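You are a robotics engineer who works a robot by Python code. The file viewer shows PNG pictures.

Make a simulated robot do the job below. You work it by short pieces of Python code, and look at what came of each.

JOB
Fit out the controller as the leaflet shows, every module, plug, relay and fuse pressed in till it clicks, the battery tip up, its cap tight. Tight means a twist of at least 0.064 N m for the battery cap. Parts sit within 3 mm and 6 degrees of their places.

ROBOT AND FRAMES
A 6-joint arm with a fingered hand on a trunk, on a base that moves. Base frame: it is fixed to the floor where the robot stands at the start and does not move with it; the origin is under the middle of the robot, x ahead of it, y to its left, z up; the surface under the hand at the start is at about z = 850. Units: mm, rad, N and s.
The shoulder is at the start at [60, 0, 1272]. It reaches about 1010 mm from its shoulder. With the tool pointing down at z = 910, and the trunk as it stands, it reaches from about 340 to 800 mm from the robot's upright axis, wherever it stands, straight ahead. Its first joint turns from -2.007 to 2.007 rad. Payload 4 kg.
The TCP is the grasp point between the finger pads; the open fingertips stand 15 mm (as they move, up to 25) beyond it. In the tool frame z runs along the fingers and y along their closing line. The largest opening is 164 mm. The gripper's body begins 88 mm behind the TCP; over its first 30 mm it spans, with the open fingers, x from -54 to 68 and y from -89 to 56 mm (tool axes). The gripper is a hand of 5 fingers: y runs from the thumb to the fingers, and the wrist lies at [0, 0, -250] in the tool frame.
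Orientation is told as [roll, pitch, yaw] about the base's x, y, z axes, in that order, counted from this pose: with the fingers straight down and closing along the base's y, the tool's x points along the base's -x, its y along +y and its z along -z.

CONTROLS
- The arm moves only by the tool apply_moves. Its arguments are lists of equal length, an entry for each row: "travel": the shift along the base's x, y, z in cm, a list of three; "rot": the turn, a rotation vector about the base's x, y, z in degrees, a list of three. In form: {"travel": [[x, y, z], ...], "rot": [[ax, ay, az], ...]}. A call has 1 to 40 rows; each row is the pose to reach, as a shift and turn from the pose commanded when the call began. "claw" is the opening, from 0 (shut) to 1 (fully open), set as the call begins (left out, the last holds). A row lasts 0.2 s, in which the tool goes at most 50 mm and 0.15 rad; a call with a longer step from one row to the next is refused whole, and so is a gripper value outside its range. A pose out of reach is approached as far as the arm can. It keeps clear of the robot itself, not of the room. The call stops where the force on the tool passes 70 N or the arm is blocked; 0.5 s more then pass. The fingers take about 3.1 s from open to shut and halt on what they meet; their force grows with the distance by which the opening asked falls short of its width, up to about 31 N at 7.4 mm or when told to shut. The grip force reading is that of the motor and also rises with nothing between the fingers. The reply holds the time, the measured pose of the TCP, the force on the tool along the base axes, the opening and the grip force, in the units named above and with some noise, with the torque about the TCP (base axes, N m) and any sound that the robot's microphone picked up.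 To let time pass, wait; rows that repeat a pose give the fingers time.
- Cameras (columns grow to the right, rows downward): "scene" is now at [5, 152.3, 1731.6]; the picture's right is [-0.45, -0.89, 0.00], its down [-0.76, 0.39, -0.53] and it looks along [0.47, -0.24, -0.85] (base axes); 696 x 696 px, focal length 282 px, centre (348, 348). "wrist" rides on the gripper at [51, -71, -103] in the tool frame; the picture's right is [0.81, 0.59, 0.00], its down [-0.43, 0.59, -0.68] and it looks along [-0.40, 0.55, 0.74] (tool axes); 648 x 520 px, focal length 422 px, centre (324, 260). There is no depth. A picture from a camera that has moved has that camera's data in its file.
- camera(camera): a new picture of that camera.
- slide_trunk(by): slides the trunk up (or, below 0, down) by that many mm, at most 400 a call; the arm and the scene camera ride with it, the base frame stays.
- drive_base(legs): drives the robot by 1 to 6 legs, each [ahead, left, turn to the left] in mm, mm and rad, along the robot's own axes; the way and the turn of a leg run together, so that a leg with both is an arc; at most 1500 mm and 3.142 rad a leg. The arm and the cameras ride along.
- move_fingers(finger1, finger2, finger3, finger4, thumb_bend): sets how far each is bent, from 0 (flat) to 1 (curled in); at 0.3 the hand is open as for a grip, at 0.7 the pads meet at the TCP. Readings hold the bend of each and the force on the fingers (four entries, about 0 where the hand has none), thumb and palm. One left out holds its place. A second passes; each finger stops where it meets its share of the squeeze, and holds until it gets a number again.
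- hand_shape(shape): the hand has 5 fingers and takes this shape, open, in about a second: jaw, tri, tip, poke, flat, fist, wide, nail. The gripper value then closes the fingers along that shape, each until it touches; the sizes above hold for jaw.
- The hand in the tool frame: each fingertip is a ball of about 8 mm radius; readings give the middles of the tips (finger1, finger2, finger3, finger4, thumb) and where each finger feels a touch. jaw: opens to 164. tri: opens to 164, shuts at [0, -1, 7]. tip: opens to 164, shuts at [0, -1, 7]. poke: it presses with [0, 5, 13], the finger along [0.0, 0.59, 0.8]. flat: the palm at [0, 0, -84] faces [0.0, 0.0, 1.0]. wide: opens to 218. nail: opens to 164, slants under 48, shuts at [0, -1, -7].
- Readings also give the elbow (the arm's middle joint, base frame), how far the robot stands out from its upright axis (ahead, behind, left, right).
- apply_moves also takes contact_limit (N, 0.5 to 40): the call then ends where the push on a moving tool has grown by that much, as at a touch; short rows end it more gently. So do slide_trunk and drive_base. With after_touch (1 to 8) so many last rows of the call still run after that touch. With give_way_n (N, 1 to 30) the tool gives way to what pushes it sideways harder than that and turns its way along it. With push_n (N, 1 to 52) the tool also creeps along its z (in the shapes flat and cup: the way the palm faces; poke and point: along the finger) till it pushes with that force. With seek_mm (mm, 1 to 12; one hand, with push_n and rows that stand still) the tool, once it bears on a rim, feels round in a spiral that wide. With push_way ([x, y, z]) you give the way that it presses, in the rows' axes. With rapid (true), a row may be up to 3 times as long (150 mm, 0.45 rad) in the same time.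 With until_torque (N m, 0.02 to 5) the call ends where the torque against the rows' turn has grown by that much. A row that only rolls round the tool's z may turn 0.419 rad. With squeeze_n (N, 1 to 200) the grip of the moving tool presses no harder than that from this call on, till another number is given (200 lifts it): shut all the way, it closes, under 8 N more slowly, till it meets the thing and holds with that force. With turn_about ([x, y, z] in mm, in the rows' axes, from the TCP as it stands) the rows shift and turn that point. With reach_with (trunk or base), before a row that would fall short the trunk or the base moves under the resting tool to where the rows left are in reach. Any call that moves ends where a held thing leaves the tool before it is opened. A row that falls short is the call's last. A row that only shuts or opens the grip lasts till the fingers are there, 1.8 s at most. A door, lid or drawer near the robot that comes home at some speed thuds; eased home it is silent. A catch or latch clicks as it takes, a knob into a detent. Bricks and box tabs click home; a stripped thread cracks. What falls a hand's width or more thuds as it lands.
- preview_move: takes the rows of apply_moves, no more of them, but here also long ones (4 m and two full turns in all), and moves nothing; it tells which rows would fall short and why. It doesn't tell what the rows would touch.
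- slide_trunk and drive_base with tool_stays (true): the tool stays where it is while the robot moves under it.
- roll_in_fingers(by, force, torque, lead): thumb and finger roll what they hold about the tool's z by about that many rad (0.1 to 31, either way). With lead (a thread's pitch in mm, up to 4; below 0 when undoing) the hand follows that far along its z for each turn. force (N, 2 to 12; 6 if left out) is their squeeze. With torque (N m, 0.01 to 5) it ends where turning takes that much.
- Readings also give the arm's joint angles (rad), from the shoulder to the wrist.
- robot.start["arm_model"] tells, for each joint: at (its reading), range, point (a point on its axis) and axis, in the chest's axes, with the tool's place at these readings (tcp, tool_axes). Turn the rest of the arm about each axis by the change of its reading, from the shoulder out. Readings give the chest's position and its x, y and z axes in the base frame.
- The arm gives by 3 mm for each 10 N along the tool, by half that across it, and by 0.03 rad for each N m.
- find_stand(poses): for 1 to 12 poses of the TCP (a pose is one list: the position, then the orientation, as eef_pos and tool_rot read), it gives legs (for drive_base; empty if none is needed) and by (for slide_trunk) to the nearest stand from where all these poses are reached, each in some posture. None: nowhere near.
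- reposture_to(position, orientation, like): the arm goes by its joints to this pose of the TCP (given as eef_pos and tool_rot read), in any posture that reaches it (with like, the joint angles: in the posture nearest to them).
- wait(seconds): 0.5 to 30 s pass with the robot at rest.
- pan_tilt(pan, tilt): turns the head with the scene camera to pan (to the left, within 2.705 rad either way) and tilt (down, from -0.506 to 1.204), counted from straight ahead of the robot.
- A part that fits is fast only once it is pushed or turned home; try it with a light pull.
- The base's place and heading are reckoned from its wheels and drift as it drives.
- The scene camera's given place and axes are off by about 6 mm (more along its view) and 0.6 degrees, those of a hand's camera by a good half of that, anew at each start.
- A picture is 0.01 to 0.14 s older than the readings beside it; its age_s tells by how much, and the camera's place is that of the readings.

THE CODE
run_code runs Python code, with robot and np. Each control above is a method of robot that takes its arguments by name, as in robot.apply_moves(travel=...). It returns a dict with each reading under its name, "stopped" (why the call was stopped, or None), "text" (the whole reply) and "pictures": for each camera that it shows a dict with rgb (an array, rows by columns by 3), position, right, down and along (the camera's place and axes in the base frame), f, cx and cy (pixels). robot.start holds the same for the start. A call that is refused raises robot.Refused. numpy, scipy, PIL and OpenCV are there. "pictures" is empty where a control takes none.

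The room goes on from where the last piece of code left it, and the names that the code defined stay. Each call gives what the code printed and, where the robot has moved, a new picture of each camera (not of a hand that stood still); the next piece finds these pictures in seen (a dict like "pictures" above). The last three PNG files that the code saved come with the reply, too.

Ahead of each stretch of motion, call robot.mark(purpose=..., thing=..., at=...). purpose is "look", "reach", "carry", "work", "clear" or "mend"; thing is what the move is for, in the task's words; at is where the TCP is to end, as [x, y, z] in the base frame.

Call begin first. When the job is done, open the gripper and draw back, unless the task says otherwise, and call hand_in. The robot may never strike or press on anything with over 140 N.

Request:
begin()

```text
The code runs in /workdir/runs/start0.
t: 0.0
eef_pos: [349.2, -350.2, 1092.8]
tool_rot: [-0.002, 0.001, 0.0]
contact_force: [0.1, 0.9, -0.1]
ft_torque: [0.01, 0.04, 0.03]
grip_width: 164.1
grasp_force: 0.0
shape: jaw
bend: [0.3, 0.3, 0.3, 0.3, 0.3]
finger forces: [0.0, 0.1, 0.0, 0.0, 0.1, 0.0]
fingertips: [[85.3, -27.7, 6.0], [53.1, 73.0, 6.8], [-52.5, 73.0, 6.8], [-84.7, -28.3, 8.2], [0.4, -90.1, 6.6]]
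joint angles: [0.878, 0.29, 0.0, 2.059, 0.0, 0.792, -2.449]
elbow: [146.5, -107.7, 1601.1]
trunk travel left (down, up): [-800.0, 190.0]
robot x, y, heading: [1.2, 2.0, -0.004]
stands out: [447.0, 308.0, 308.0, 448.0]
chest position: [0.6, -0.3, 1270.5]
chest axes: [[1.0, 0.0, -0.0007], [0.0, 1.0, 0.0004], [0.0007, -0.0004, 1.0]]
head pan, tilt: [-0.471, 1.018]
at 0 s; pictures: scene, wrist
```

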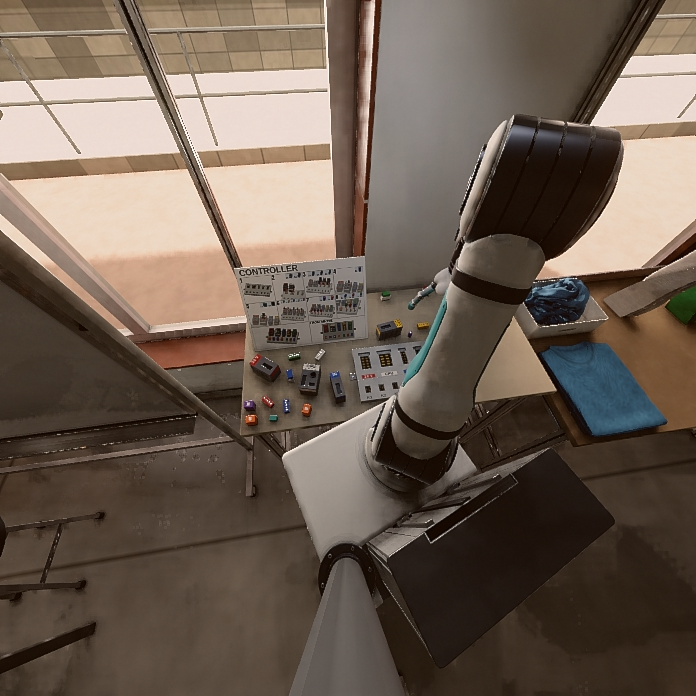

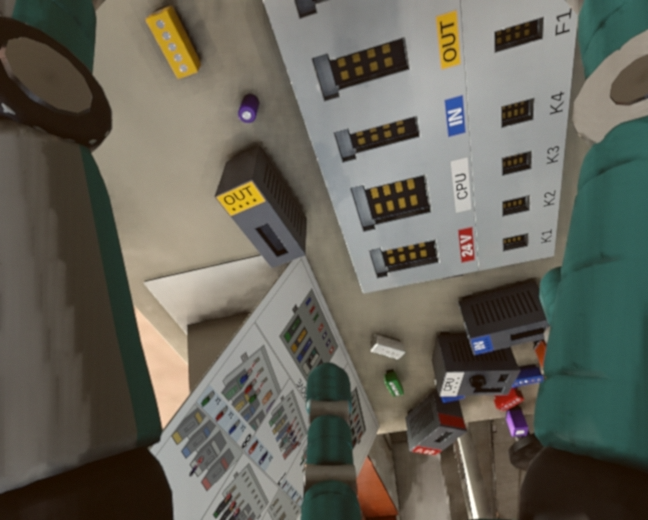

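```python
from PIL import Image
import json
s=robot.start
for k,v in s.items():
    if k not in('pictures',): print(k, v)
for c,p in s['pictures'].items():
    print(c,{k:v for k,v in p.items() if k!='rgb'})
def crop(p,box,sc,name):
    im=Image.fromarray(p['rgb']).crop(box); im=im.resize((im.width*sc,im.height*sc),Image.LANCZOS); im.save(name)
crop(s['pictures']['scene'],(225,245,385,360),7,'a.png')
crop(s['pictures']['scene'],(230,280,450,440),5,'b.png')
```

```text
stopped None
text t: 0.0
eef_pos: [349.2, -350.2, 1092.8]
tool_rot: [-0.002, 0.001, 0.0]
contact_force: [0.1, 0.9, -0.1]
ft_torque: [0.01, 0.04, 0.03]
grip_width: 164.1
grasp_force: 0.0
shape: jaw
bend: [0.3, 0.3, 0.3, 0.3, 0.3]
finger forces: [0.0, 0.1, 0.0, 0.0, 0.1, 0.0]
fingertips: [[85.3, -27.7, 6.0], [53.1, 73.0, 6.8], [-52.5, 73.0, 6.8], [-84.7, -28.3, 8.2], [0.4, -90.1, 6.6]]
joint angles: [0.878, 0.29, 0.0, 2.059, 0.0, 0.792, -2.449]
elbow: [146.5, -107.7, 1601.1]
trunk travel left (down, up): [-800.0, 190.0]
robot x, y, heading: [1.2, 2.0, -0.004]
stands out: [447.0, 308.0, 308.0, 448.0]
chest position: [0.6, -0.3, 1270.5]
chest axes: [[1.0, 0.0, -0.0007], [0.0, 1.0, 0.0004], [0.0007, -0.0004, 1.0]]
head pan, tilt: [-0.471, 1.018]
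t 0.0
eef_pos [349.2, -350.2, 1092.8]
tool_rot [-0.002, 0.001, 0.0]
contact_force [0.1, 0.9, -0.1]
ft_torque [0.01, 0.04, 0.03]
grip_width 164.1
grasp_force 0.0
shape jaw
bend [0.3, 0.3, 0.3, 0.3, 0.3]
finger forces [0.0, 0.1, 0.0, 0.0, 0.1, 0.0]
fingertips [[85.3, -27.7, 6.0], [53.1, 73.0, 6.8], [-52.5, 73.0, 6.8], [-84.7, -28.3, 8.2], [0.4, -90.1, 6.6]]
joint angles [0.878, 0.29, 0.0, 2.059, 0.0, 0.792, -2.449]
elbow [146.5, -107.7, 1601.1]
trunk travel left (down, up) [-800.0, 190.0]
robot x, y, heading [1.2, 2.0, -0.004]
stands out [447.0, 308.0, 308.0, 448.0]
chest position [0.6, -0.3, 1270.5]
chest axes [[1.0, 0.0, -0.0007], [0.0, 1.0, 0.0004], [0.0007, -0.0004, 1.0]]
head pan, tilt [-0.471, 1.018]
arm_model {'at': [0.87877, 0.28903, 0.0, 2.05949, -0.00017, 0.79308, -2.4494], 'range': [[-1.95477, 1.95477], [-0.31416, 2.70526], [0.0, 0.0], [0.03491, 2.56563], [-2.86234, 2.86234], [-1.41372, 1.41372], [-3.00197, 3.00197]], 'point': [[59.2, 0.4, -99.6], [59.2, 0.5, 0.4], [78.3, -22.7, 101.8], [147.0, -105.6, 327.5], [223.3, -197.6, 264.6], [348.4, -348.5, 71.8], [348.4, -348.5, 1.8]], 'axis': [[0.0007, -0.0004, -1.0], [0.7699, 0.6382, 0.0003], [0.0, 0.0, 0.0], [0.7699, 0.6382, 0.0003], [0.4551, -0.5488, -0.7012], [0.7698, 0.6382, 0.0002], [0.0006, -0.0004, -1.0]], 'slides': [False, False, False, False, False, False, False], 'tcp': [348.5, -348.6, -178.2], 'tool_axes': [[-1.0, 0.0, -0.0006], [0.0, 1.0, -0.0004], [0.0006, -0.0004, -1.0]]}
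scene {'position': array([   5. ,  152.3, 1731.6]), 'right': array([-0.4547, -0.8906,  0.    ]), 'down': array([-0.758 ,  0.387 , -0.5251]), 'along': array([ 0.4677, -0.2388, -0.851 ]), 'f': 282.4, 'cx': 348.0, 'cy': 348.0, 'age_s': 0.026}
wrist {'position': array([ 299.5, -420.5, 1196.4]), 'right': array([-0.8092,  0.5876,  0.0029]), 'down': array([0.4335, 0.5937, 0.678 ]), 'along': array([ 0.3967,  0.5499, -0.7351]), 'f': 422.1, 'cx': 324.0, 'cy': 260.0, 'age_s': 0.014}
at 0 s; pictures: a.png, b.png
```

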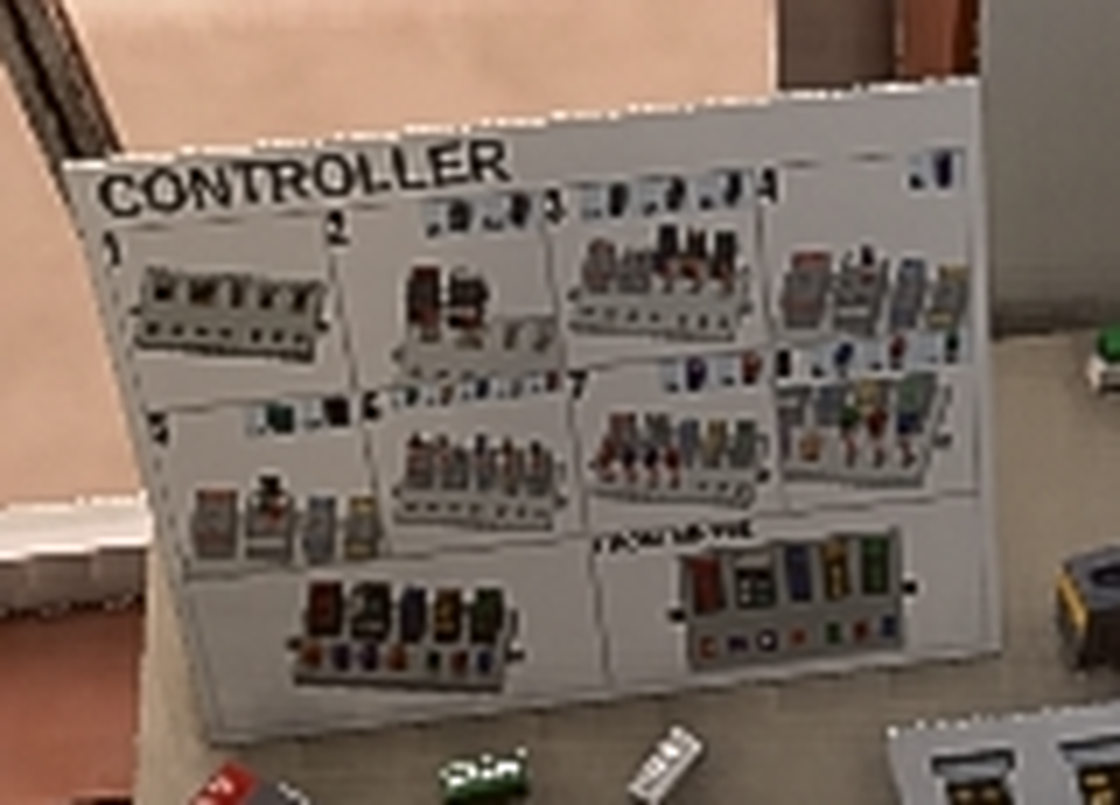

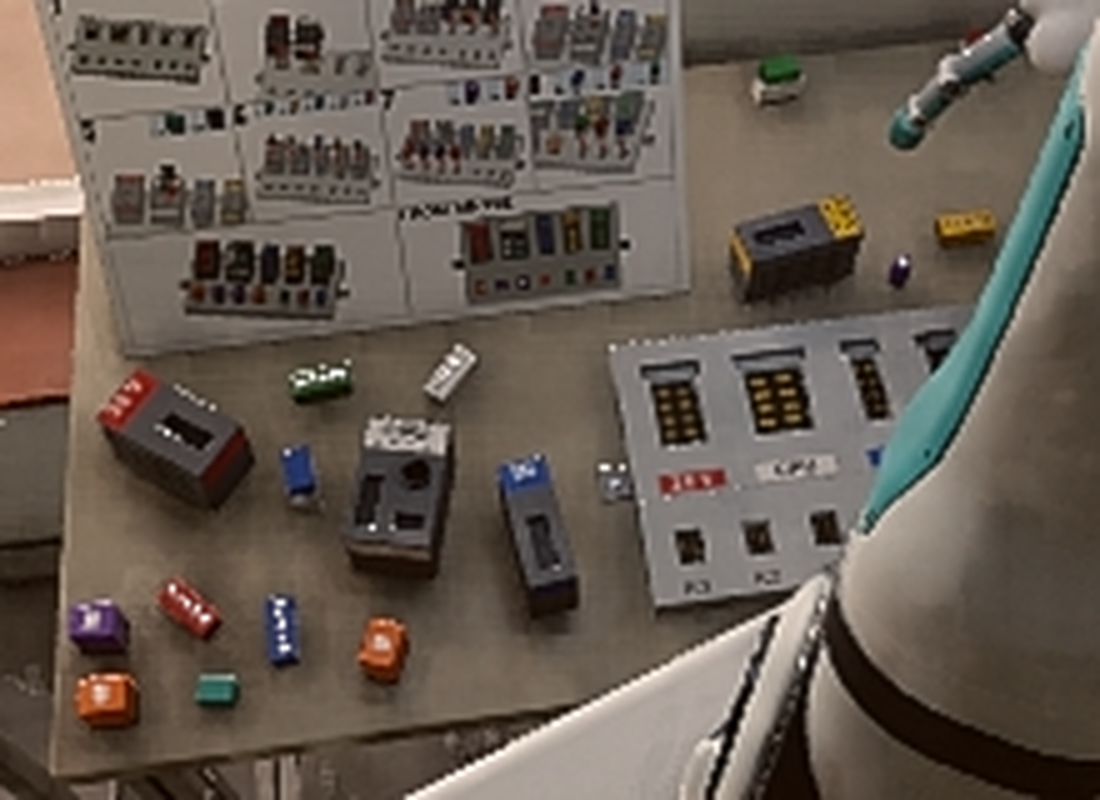

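```python
def ray(p,u,v):
    d=p['along']+p['right']*(u-p['cx'])/p['f']+p['down']*(v-p['cy'])/p['f']
    return d/np.linalg.norm(d)
def hit(p,u,v,z):
    d=ray(p,u,v); return p['position']+d*(z-p['position'][2])/d[2]
def proj(p,X):
    X=np.asarray(X,float); d=X-p['position']; zz=d@p['along']
    return np.stack([p['cx']+p['f']*(d@p['right'])/zz, p['cy']+p['f']*(d@p['down'])/zz],-1)
np.set_printoptions(precision=1,suppress=True,linewidth=160)
S0=s['pictures']['scene'];W0=s['pictures']['wrist']
for n,(u,v) in dict(tabFL=(241,436),tabFR=(556,390),leafBL=(255,351),leafBR=(368,338),plateBL=(352,349),plateFL=(361,401),m24=(265,368),cpu=(310,380),IN=(338,387),OUT=(389,329),orange=(251,420),fuseg=(385,296),yel=(423,325),bat=(410,334)).items():
    print(n,hit(S0,u,v,850))
for n,(u,v) in dict(plateBL=(363,292),plateFL=(562,257),bat=(248,115),yel=(172,42),leafBR=(303,257),leafBL=(378,430)).items():
    print(n,hit(W0,u,v,850))
crop(W0,(0,0,648,520),2,'a.png')
crop(S0,(330,250,620,450),4,'b.png')
```

```text
tabFL [355.8 342.8 850. ]
tabFR [  24.  -642.1  850. ]
leafBL [632.2 212.6 850. ]
leafBR [ 494.7 -181.9  850. ]
plateBL [ 479.  -106.2  850. ]
plateFL [287.7 -40.  850. ]
m24 [548.6 202.3 850. ]
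cpu [433.9  79.6 850. ]
IN [366.9   5.5 850. ]
OUT [ 494.3 -273.7  850. ]
orange [390.5 300.7 850. ]
fuseg [ 645.1 -346.5  850. ]
yel [ 450.8 -400.6  850. ]
bat [ 438.3 -332.3  850. ]
plateBL [479.3 -91.5 850. ]
plateFL [270.1  -9.  850. ]
bat [ 440.2 -334.6  850. ]
yel [ 447.5 -410.4  850. ]
leafBR [ 502.6 -178.8  850. ]
leafBL [650.5 227.9 850. ]
at 0 s; pictures: a.png, b.png
```

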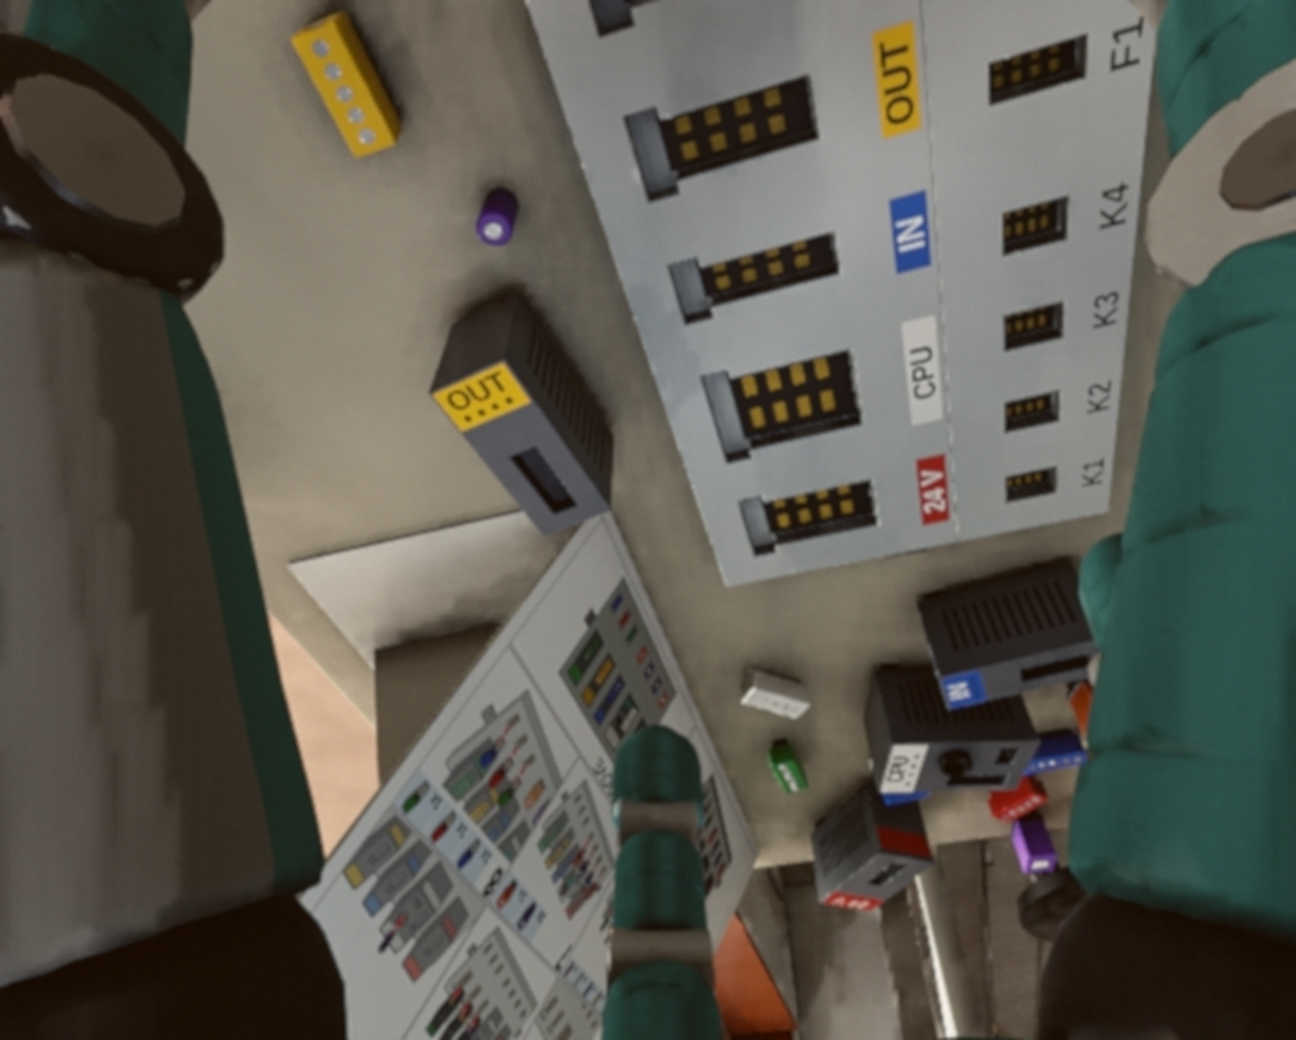

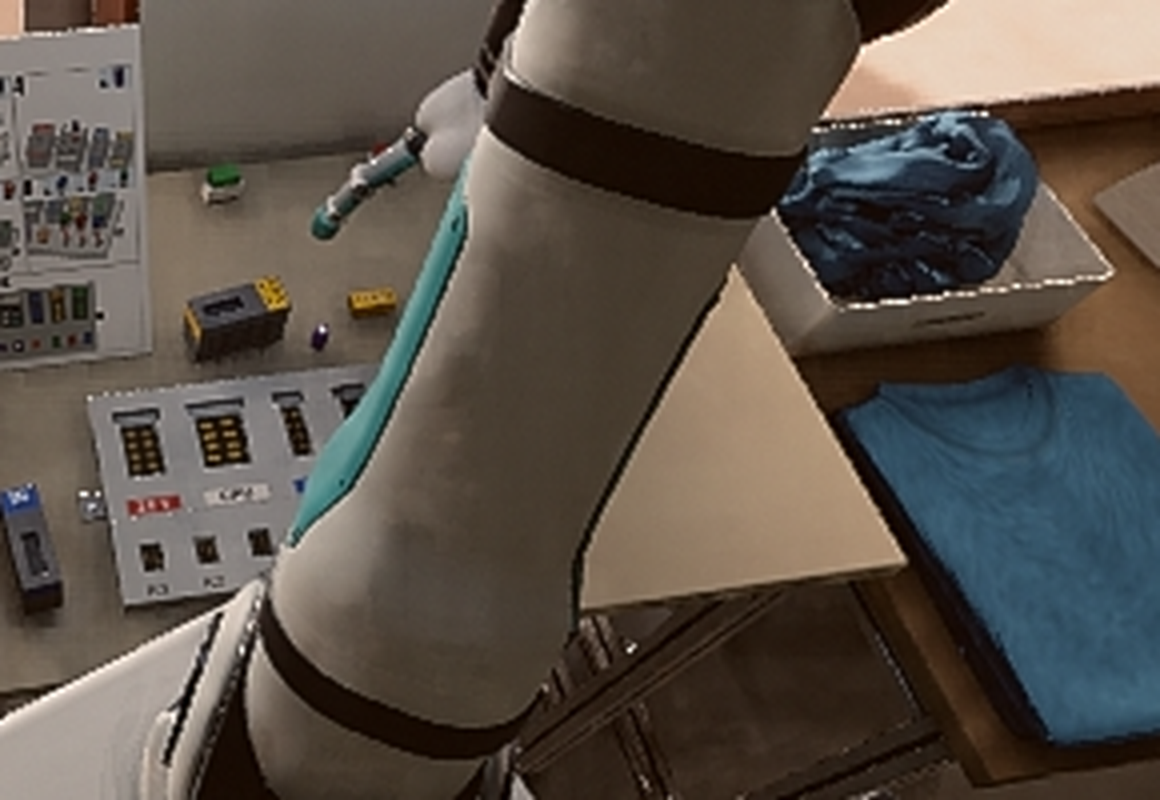

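```python
from scipy.spatial.transform import Rotation as Rot, Slerp
import pickle, cv2
R0=np.diag([-1.,1,-1])
def Rof(rpy): return Rot.from_euler('xyz',rpy).as_matrix()@R0
def rpyof(R): return Rot.from_matrix(R@R0).as_euler('xyz')
def Ryaw(deg): return Rof([0,0,np.radians(deg)])
# leaflet tilt
BL=hit(S0,255,351,850);BR=hit(S0,368,338,850)
rt=(BR-BL)/np.linalg.norm(BR-BL); fw=np.array([-rt[1],rt[0],0]); print(rt,fw,np.linalg.norm(BR-BL))
for H in (270,297,320):
  for t in (15,20,25,30,35,40):
    up=np.sin(np.radians(t))*fw+np.array([0,0,np.cos(np.radians(t))])
    print(H,t,proj(S0,BL+H*up),proj(S0,BR+H*up))
print('target',(234,268),(365,256))
for P in ([300,-60,880],[310,-60,900],[280,-150,890],[550,200,900],[390,300,870],[640,-340,870]):
    print(P,robot.find_stand(poses=[P+[0,0,-1.9]])['text'])
```

```text
[-0.3 -0.9  0. ] [ 0.9 -0.3  0. ] 417.82590739129154
270 15 [231.4 286.1] [369.2 272.5]
270 20 [232.8 282.4] [367.8 269.2]
270 25 [234.3 279.4] [366.5 266.6]
270 30 [235.9 277.2] [365.2 264.8]
270 35 [237.7 275.7] [364.  263.6]
270 40 [239.5 274.9] [362.9 263.1]
297 15 [228.4 278. ] [369.3 264.4]
297 20 [230. 274.] [367.8 260.9]
297 25 [231.8 270.9] [366.3 258.2]
297 30 [233.7 268.6] [364.9 256.3]
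297 35 [235.7 267.2] [363.6 255.2]
297 40 [237.8 266.6] [362.3 254.9]
320 15 [225.8 270.8] [369.4 257.2]
320 20 [227.7 266.6] [367.7 253.5]
320 25 [229.7 263.4] [366.1 250.8]
320 30 [231.8 261.2] [364.6 248.9]
320 35 [234.  259.8] [363.2 248. ]
320 40 [236.3 259.3] [361.9 247.8]
target (234, 268) (365, 256)
[300, -60, 880] legs: []
by: 100.0
[310, -60, 900] legs: []
by: 100.0
[280, -150, 890] legs: []
by: 0.0
[550, 200, 900] legs: []
by: 0.0
[390, 300, 870] legs: []
by: 0.0
[640, -340, 870] legs: [[75.0, -75.0, 0.0]]
by: 0.0
at 0 s; pictures: scene, wrist
```

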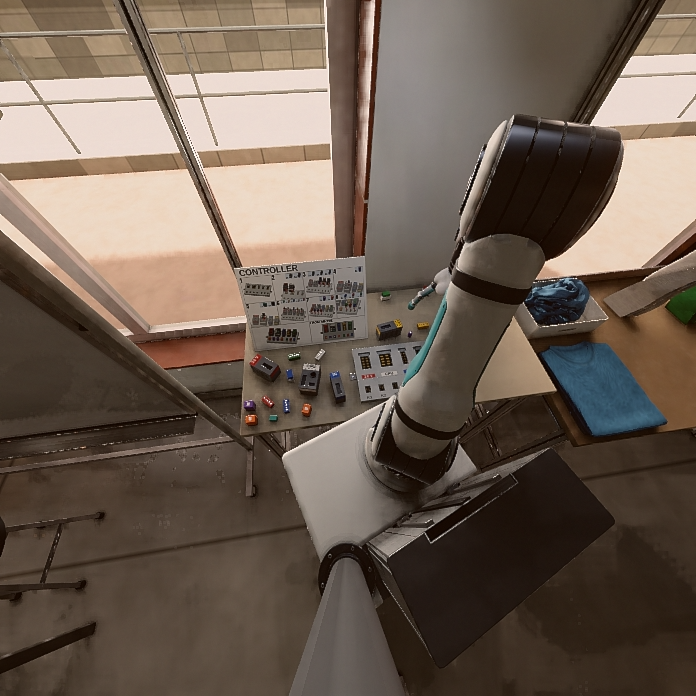

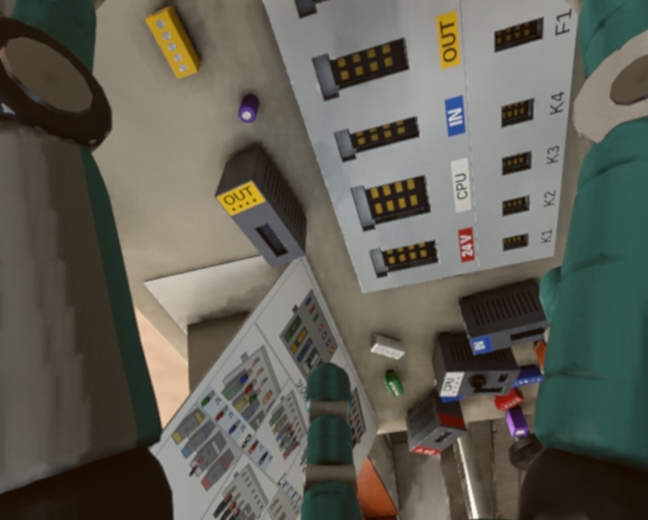

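```python
print(hit(W0,515,241,862),hit(W0,518,35,862))
Y=-1.9
poses=[[305,-55,875,0,0,Y],[305,-55,1000,0,0,Y],[240,-280,875,0,0,Y],[240,-280,980,0,0,Y],[340,10,1020,0,0,Y],[530,200,900,0,0,Y],[390,300,862,0,0,Y],[630,-340,868,0,0,Y],[630,-340,950,0,0,Y],[570,-480,868,0,0,Y]]
print(robot.find_stand(poses=poses)['text'])
def rows_to(p0,R0_,p1,R1,n):
    tr=[];ro=[]
    rv=Rot.from_matrix(R1@R0_.T).as_rotvec()
    for i in range(1,n+1):
        tr.append(list((np.array(p1)-p0)*i/n/10)); ro.append(list(np.degrees(rv)*i/n))
    return tr,ro
p0=np.array(s['eef_pos']);Rc=Rof(s['tool_rot'])
for P in ([305,-55,875],[305,-55,1000],[340,-55,875],[340,-55,1000],[380,-55,1050],[630,-340,868],[630,-340,950],[700,-340,868],[720,-340,950],[512,39,1119]):
    tr,ro=rows_to(p0,Rc,P,Ryaw(-108),1)
    print(P,robot.preview_move(travel=tr,rot=ro)['text'])
```

```text
[304.3 -75.3 862. ] [ 236.5 -266.8  862. ]
legs: [[-75.0, -75.0, 0.0]]
by: -100.0
[305, -55, 875] would fall short: row 1 (row 1: joint 3 at its end (1 is at the shoulder); short by 57.0 mm and 0.279 rad; the last pose is in reach with the trunk moved by 50.0 mm; with reach_with the robot looks for a place from which the rows are in reach)
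fingertips at the last pose, as now bent (base frame): [[305.0, 36.0, 868.0], [391.0, -26.0, 868.0], [358.0, -127.0, 869.0], [252.0, -126.0, 868.0], [219.0, -26.0, 868.0]]
[305, -55, 1000] would fall short: row 1 (row 1: joint 3 at its end (1 is at the shoulder); short by 93.0 mm and 0.559 rad; the last pose is in reach with the trunk moved by 150.0 mm; with reach_with the robot looks for a place from which the rows are in reach)
fingertips at the last pose, as now bent (base frame): [[305.0, 36.0, 993.0], [391.0, -26.0, 993.0], [358.0, -127.0, 994.0], [252.0, -126.0, 993.0], [219.0, -26.0, 993.0]]
[340, -55, 875] every row is in reach
fingertips at the last pose, as now bent (base frame): [[340.0, 36.0, 868.0], [426.0, -26.0, 868.0], [393.0, -127.0, 869.0], [287.0, -126.0, 868.0], [254.0, -26.0, 868.0]]
[340, -55, 1000] would fall short: row 1 (row 1: joint 3 at its end (1 is at the shoulder); short by 32.0 mm and 0.192 rad; the last pose is in reach with the trunk moved by 50.0 mm; with reach_with the robot looks for a place from which the rows are in reach)
fingertips at the last pose, as now bent (base frame): [[340.0, 36.0, 993.0], [426.0, -26.0, 993.0], [393.0, -127.0, 994.0], [287.0, -126.0, 993.0], [254.0, -26.0, 993.0]]
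[380, -55, 1050] every row is in reach
fingertips at the last pose, as now bent (base frame): [[380.0, 36.0, 1043.0], [466.0, -26.0, 1043.0], [433.0, -127.0, 1044.0], [327.0, -126.0, 1043.0], [294.0, -26.0, 1043.0]]
[630, -340, 868] every row is in reach
fingertips at the last pose, as now bent (base frame): [[630.0, -249.0, 861.0], [716.0, -311.0, 861.0], [683.0, -412.0, 862.0], [577.0, -411.0, 861.0], [544.0, -311.0, 861.0]]
[630, -340, 950] every row is in reach
fingertips at the last pose, as now bent (base frame): [[630.0, -249.0, 943.0], [716.0, -311.0, 943.0], [683.0, -412.0, 944.0], [577.0, -411.0, 943.0], [544.0, -311.0, 943.0]]
[700, -340, 868] every row is in reach
fingertips at the last pose, as now bent (base frame): [[700.0, -249.0, 861.0], [786.0, -311.0, 861.0], [753.0, -412.0, 862.0], [647.0, -411.0, 861.0], [614.0, -311.0, 861.0]]
[720, -340, 950] every row is in reach
fingertips at the last pose, as now bent (base frame): [[720.0, -249.0, 943.0], [806.0, -311.0, 943.0], [773.0, -412.0, 944.0], [667.0, -411.0, 943.0], [634.0, -311.0, 943.0]]
[512, 39, 1119] every row is in reach
fingertips at the last pose, as now bent (base frame): [[512.0, 130.0, 1112.0], [598.0, 68.0, 1112.0], [565.0, -33.0, 1113.0], [459.0, -32.0, 1112.0], [426.0, 68.0, 1112.0]]
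at 0 s; pictures: scene, wrist
```

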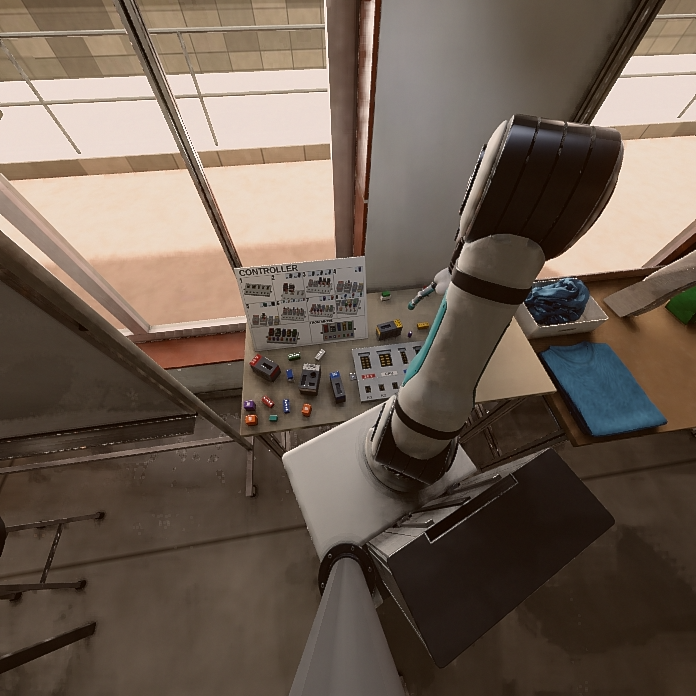

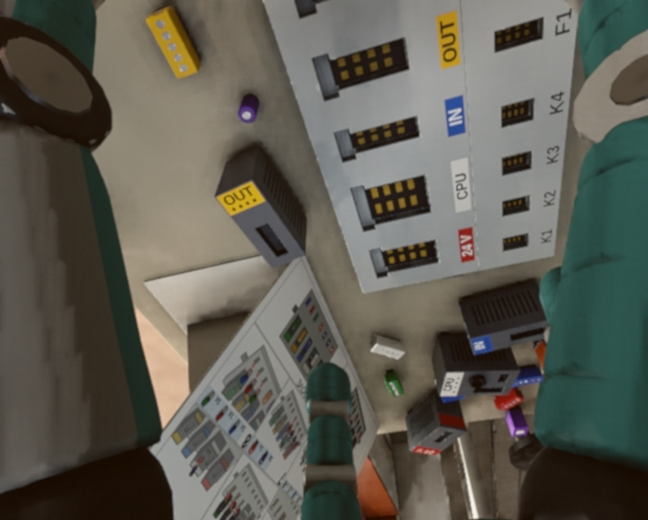

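```python
LOG=[]  # all pictures
def keep(p,tag,r=None):
    q=dict(p); q['tag']=tag
    if r is not None: q['eef']=np.array(r['eef_pos']); q['rpy']=np.array(r['tool_rot']); q['q']=np.array(r['joint angles'])
    LOG.append(q); return len(LOG)-1
keep(S0,'s_start',s);keep(W0,'w_start',s)
robot.mark(purpose='reach',thing='controller parts',at=[269,-400,1093])
r=robot.drive_base(legs=[[-80,-50,0]])
print(r['text'])
r=robot.hand_shape(shape='tip')
print(r['text'])
```

```text
t: 1.6
eef_pos: [270.1, -399.5, 1093.0]
tool_rot: [0.0, 0.003, 0.0]
contact_force: [0.5, 0.1, 0.3]
ft_torque: [0.03, 0.02, 0.03]
grip_width: 164.1
grasp_force: 0.1
shape: jaw
bend: [0.3, 0.3, 0.3, 0.3, 0.3]
finger forces: [0.0, 0.0, 0.0, 0.0, 0.1, 0.1]
fingertips: [[85.3, -27.7, 6.0], [53.1, 73.0, 6.8], [-52.5, 73.0, 6.8], [-84.7, -28.3, 8.2], [0.4, -90.1, 6.6]]
joint angles: [0.88, 0.288, 0.0, 2.059, 0.0, 0.794, -2.449]
elbow: [70.3, -154.7, 1600.9]
trunk travel left (down, up): [-800.0, 190.0]
robot x, y, heading: [-81.2, -47.9, -0.002]
stands out: [446.0, 345.0, 316.0, 449.0]
chest position: [-79.4, -50.3, 1272.0]
chest axes: [[1.0, -0.0001, -0.0003], [0.0001, 1.0, 0.0006], [0.0003, -0.0006, 1.0]]
head pan, tilt: [-0.473, 1.018]
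t: 2.5
eef_pos: [270.5, -399.2, 1092.9]
tool_rot: [-0.002, 0.003, 0.0]
contact_force: [0.1, 1.1, 0.2]
ft_torque: [-0.02, 0.03, 0.03]
grip_width: 164.1
grasp_force: 0.0
shape: tip
bend: [0.09, 0.3, 0.3, 0.09, 0.27]
finger forces: [0.0, 0.1, 0.0, 0.1, 0.2, 0.0]
fingertips: [[108.8, -35.5, -7.9], [53.1, 73.0, 6.8], [-52.5, 73.0, 6.8], [-109.2, -34.5, -8.1], [0.4, -90.1, 6.6]]
joint angles: [0.878, 0.288, 0.0, 2.059, 0.0, 0.794, -2.449]
elbow: [70.3, -154.7, 1600.9]
trunk travel left (down, up): [-800.0, 190.0]
robot x, y, heading: [-81.2, -47.9, -0.002]
stands out: [472.0, 345.0, 316.0, 448.0]
chest position: [-79.0, -50.0, 1272.0]
chest axes: [[1.0, -0.0001, -0.0007], [0.0001, 1.0, 0.0004], [0.0007, -0.0004, 1.0]]
head pan, tilt: [-0.471, 1.018]
at 2 s; pictures: scene, wrist
```

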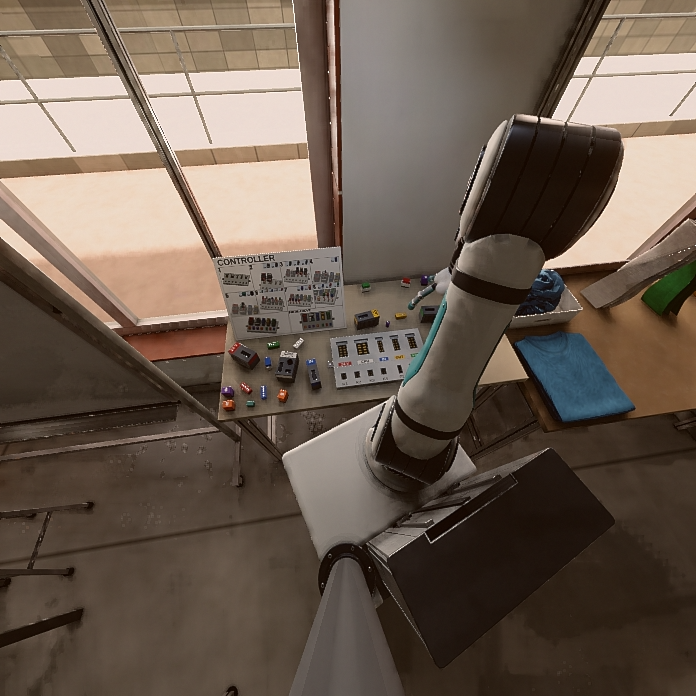

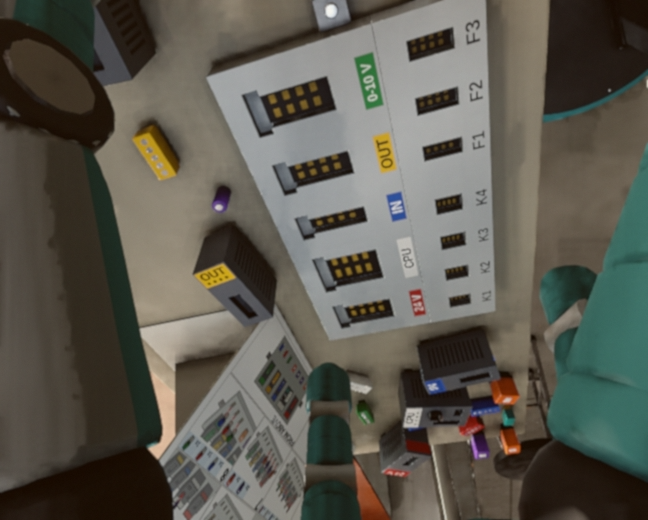

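```python
keep(seen['scene'],'s1',r);keep(seen['wrist'],'w1',r)
ST={'r':r}
def cur():
    r=ST['r']; return np.array(r['eef_pos'],float),Rof(r['tool_rot'])
def brief(r):
    t=r['text'].split('\n')
    skip=('elbow','trunk travel','robot x','stands out','chest','head pan','shape','joint angles')
    print(' | '.join(x for x in t if not x.startswith(skip)))
def path_rows(wps,step=40.,rstep=0.13,ease=True):
    # wps: list of (p,R); smooth corners; returns rows relative to the current pose
    p0,Rc=cur()
    P=[p0]+[np.array(w[0],float) for w in wps]; Rs=[Rc]+[w[1] for w in wps]
    # dense samples
    pts=[];rots=[]
    for i in range(len(P)-1):
        rv=Rot.from_matrix(Rs[i+1]@Rs[i].T).as_rotvec()
        L=max(np.linalg.norm(P[i+1]-P[i])/step,np.linalg.norm(rv)/rstep)
        n=max(2,int(np.ceil(L*20)))
        for k in range(n):
            pts.append(P[i]+(P[i+1]-P[i])*k/n); rots.append(Rot.from_rotvec(rv*k/n).as_matrix()@Rs[i])
    pts.append(P[-1]);rots.append(Rs[-1])
    pts=np.array(pts)
    ds=[max(np.linalg.norm(pts[i+1]-pts[i])/step,np.linalg.norm(Rot.from_matrix(rots[i+1]@rots[i].T).as_rotvec())/rstep) for i in range(len(pts)-1)]
    sc=np.concatenate([[0],np.cumsum(ds)]);T=sc[-1]
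    n=max(1,int(np.ceil(T)))
    if ease and T>1.5:
        n=int(np.ceil(T+1)); w=np.ones(n); w[0]=.5; w[-1]=.5
    else: w=np.ones(n)
    ss=np.cumsum(w)/w.sum()*T
    sl=Slerp(sc+np.arange(len(sc))*1e-9,Rot.from_matrix(np.array(rots)))
    tr=[];ro=[]
    for x in ss:
        p=np.array([np.interp(x,sc,pts[:,j]) for j in range(3)])
        R=sl(min(x,sc[-1])).as_matrix()
        tr.append([float(a) for a in (p-p0)/10]); ro.append([float(a) for a in np.degrees(Rot.from_matrix(R@Rc.T).as_rotvec())])
    return tr,ro
def go(wps,tag=None,step=40.,rstep=0.13,hold=0,quiet=False,**kw):
    tr,ro=path_rows(wps,step,rstep)
    tr+= [tr[-1]]*hold; ro+=[ro[-1]]*hold
    r=robot.apply_moves(travel=tr,rot=ro,**kw); ST['r']=r
    if not quiet: brief(r)
    if r['stopped']: print('STOPPED',r['stopped'])
    if tag: return snap(tag)
def snap(tag,cam='wrist'):
    r=robot.camera(camera=cam)
    if 'eef_pos' in r: ST['r']=r
    i=keep(r['pictures'][cam],tag,ST['r']); print('pic',i,tag); return i
def show(i,name,box=None,sc=2,rot=False):
    p=LOG[i]; im=Image.fromarray(p['rgb'])
    if box: im=im.crop(box)
    im=im.resize((int(im.width*sc),int(im.height*sc)),Image.BICUBIC)
    if rot: im=im.rotate(180)
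    im.save(name)
robot.mark(purpose='look',thing='leaflet',at=[480,-80,1110])
i1=go([([390,-380,1090],Ryaw(-70))],'back right')
i2=go([([470,-70,1100],Ryaw(-72))],'leaflet right')
show(i1,'a.png',rot=True);show(i2,'b.png',rot=True)
```

```text
t: 5.7 | eef_pos: [389.4, -380.0, 1089.9] | tool_rot: [-0.001, -0.003, -1.218] | contact_force: [-0.6, -0.2, -0.7] | ft_torque: [-0.01, 0.0, -0.01] | grip_width: 163.6 | grasp_force: 0.1 | bend: [0.0, 0.3, 0.3, 0.0, 0.3] | finger forces: [0.0, 0.0, 0.0, 0.1, 0.0, 0.1] | fingertips: [[112.4, -36.8, -10.9], [53.1, 73.0, 6.8], [-52.5, 73.0, 6.8], [-112.8, -37.0, -10.5], [0.4, -90.1, 6.6]] | joints allow a turn about the tool's z of: [4.014, -1.92]
pic 4 back right
t: 8.8 | eef_pos: [470.2, -68.8, 1100.4] | tool_rot: [0.002, -0.002, -1.257] | contact_force: [-0.6, -0.3, -0.3] | ft_torque: [0.04, -0.02, 0.0] | grip_width: 163.6 | grasp_force: 0.2 | bend: [0.0, 0.3, 0.3, 0.0, 0.3] | finger forces: [0.1, 0.0, 0.0, 0.0, 0.0, 0.1] | fingertips: [[112.4, -36.8, -10.9], [53.1, 73.0, 6.8], [-52.5, 73.0, 6.8], [-112.8, -37.0, -10.5], [0.4, -90.1, 6.6]] | joints allow a turn about the tool's z of: [3.316, -2.618]
pic 5 leaflet right
at 9 s; pictures: scene, wrist, a.png, b.png
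```

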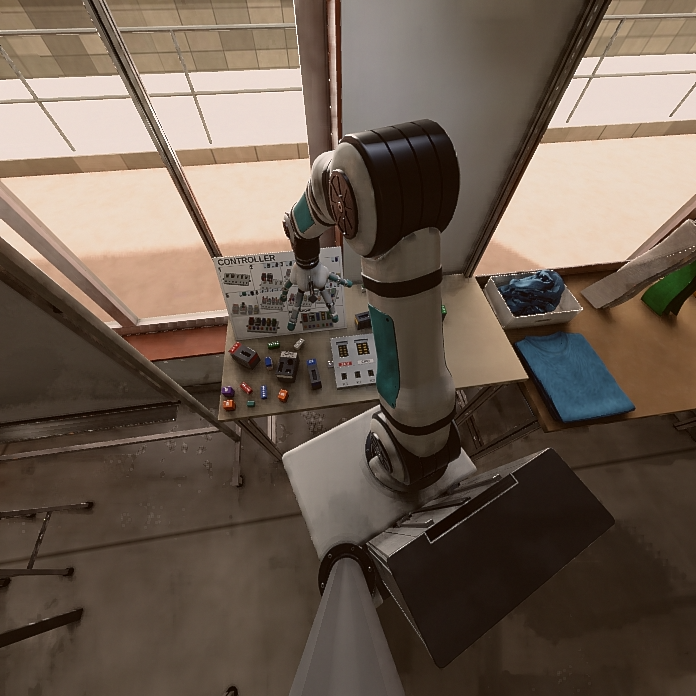

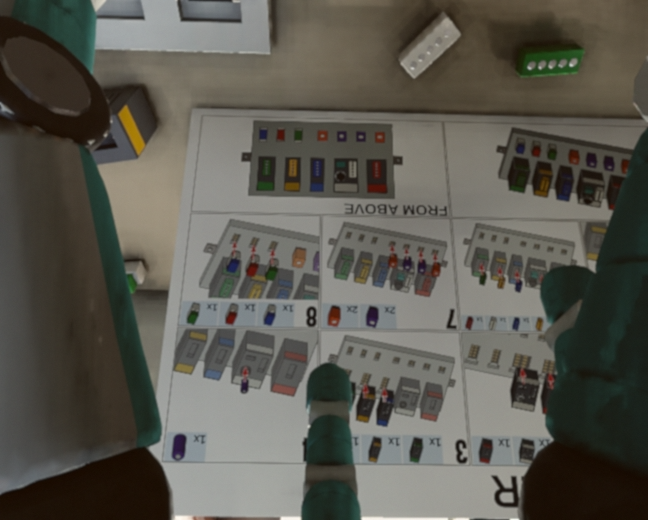

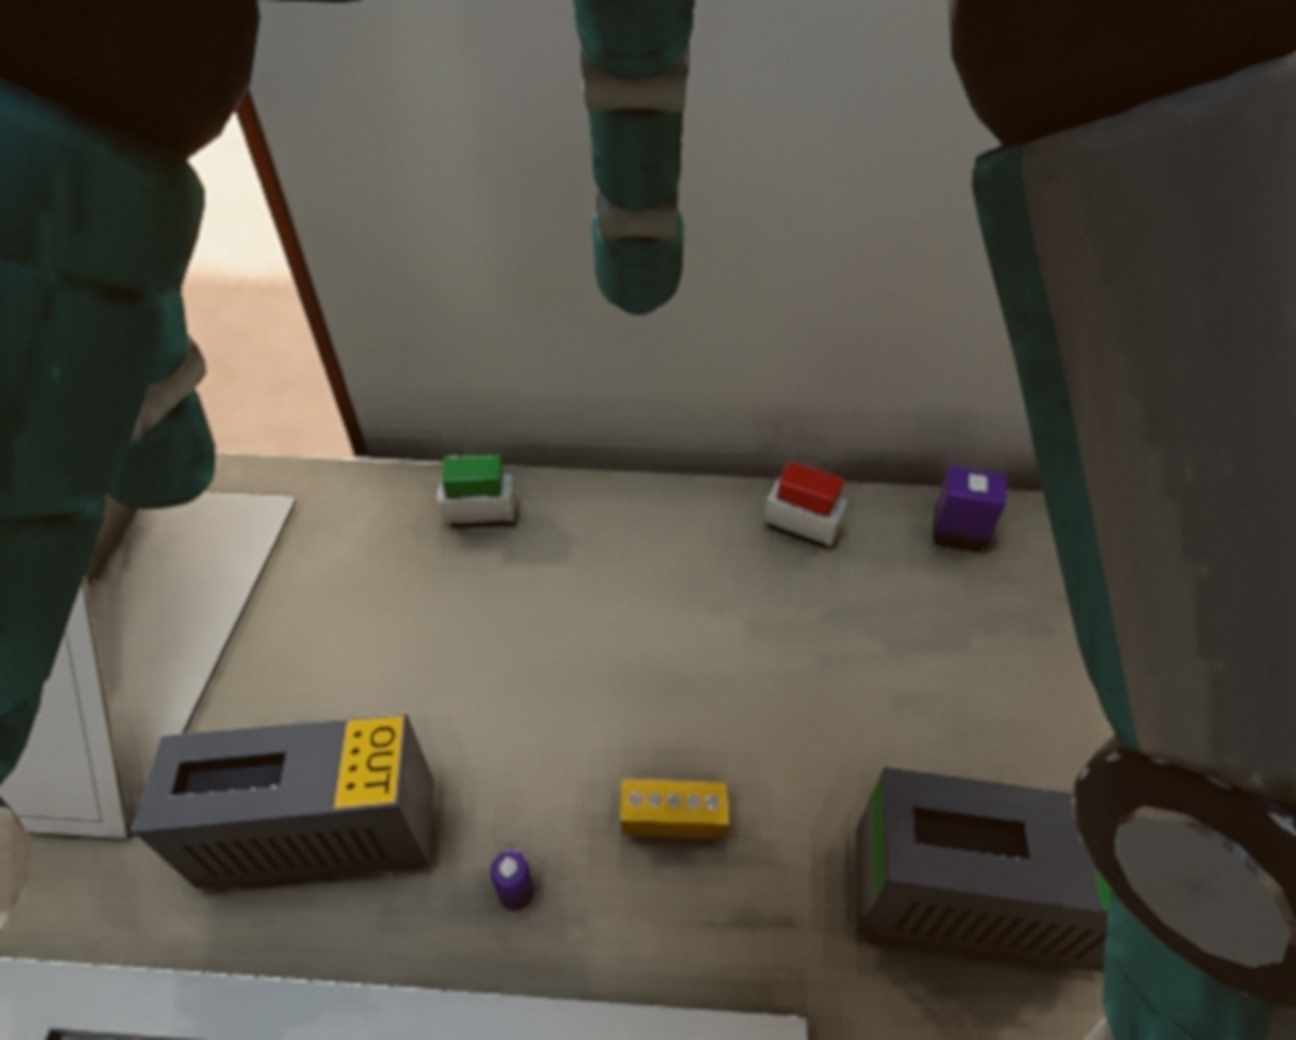

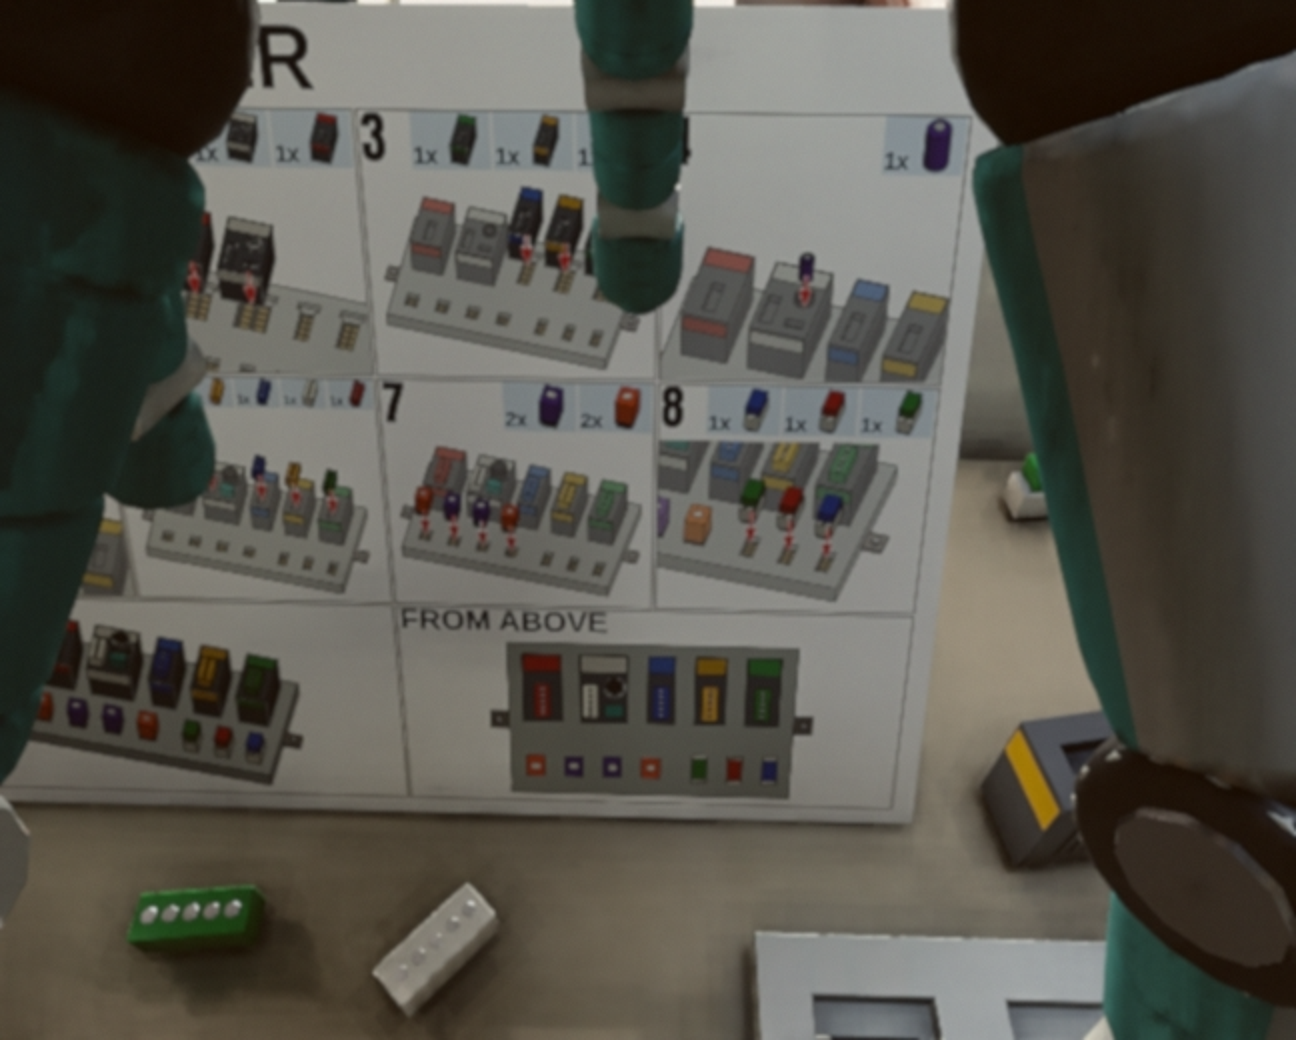

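```python
def snapavg(tag,n=4,cam='wrist'):
    rs=[robot.camera(camera=cam) for _ in range(n)]
    ps=[x['pictures'][cam] for x in rs]
    p=dict(ps[0]); p['rgb']=np.mean([x['rgb'].astype(float) for x in ps],0).round().astype(np.uint8)
    for k in('position','right','down','along'): p[k]=np.mean([x[k] for x in ps],0)
    if 'eef_pos' in rs[-1]: ST['r']=rs[-1]
    i=keep(p,tag,ST['r']); print('pic',i,tag); return i,rs
i,rs=snapavg('leaflet right avg')
print(rs[0].keys()); 
for x in rs: print(x.get('t'),x.get('eef_pos'),x.get('tool_rot'),x['pictures']['wrist']['position'],x['pictures']['wrist']['along']*1000)
show(i,'a.png',(235,110,410,220),7,True)
show(i,'b.png',(170,210,460,335),4.5,True)
show(i,'c.png',(160,320,470,470),4,True)
```

```text
pic 6 leaflet right avg
dict_keys(['stopped', 'text', 'taken', 'pictures'])
None None None [ 388.   -44.  1205.2] [ 645.8 -211.2 -733.7]
None None None [ 388.   -44.  1205.2] [ 645.8 -211.2 -733.7]
None None None [ 388.   -44.  1205.2] [ 645.8 -211.2 -733.7]
None None None [ 388.   -44.  1205.2] [ 645.8 -211.2 -733.7]
at 9 s; pictures: a.png, b.png, c.png
```

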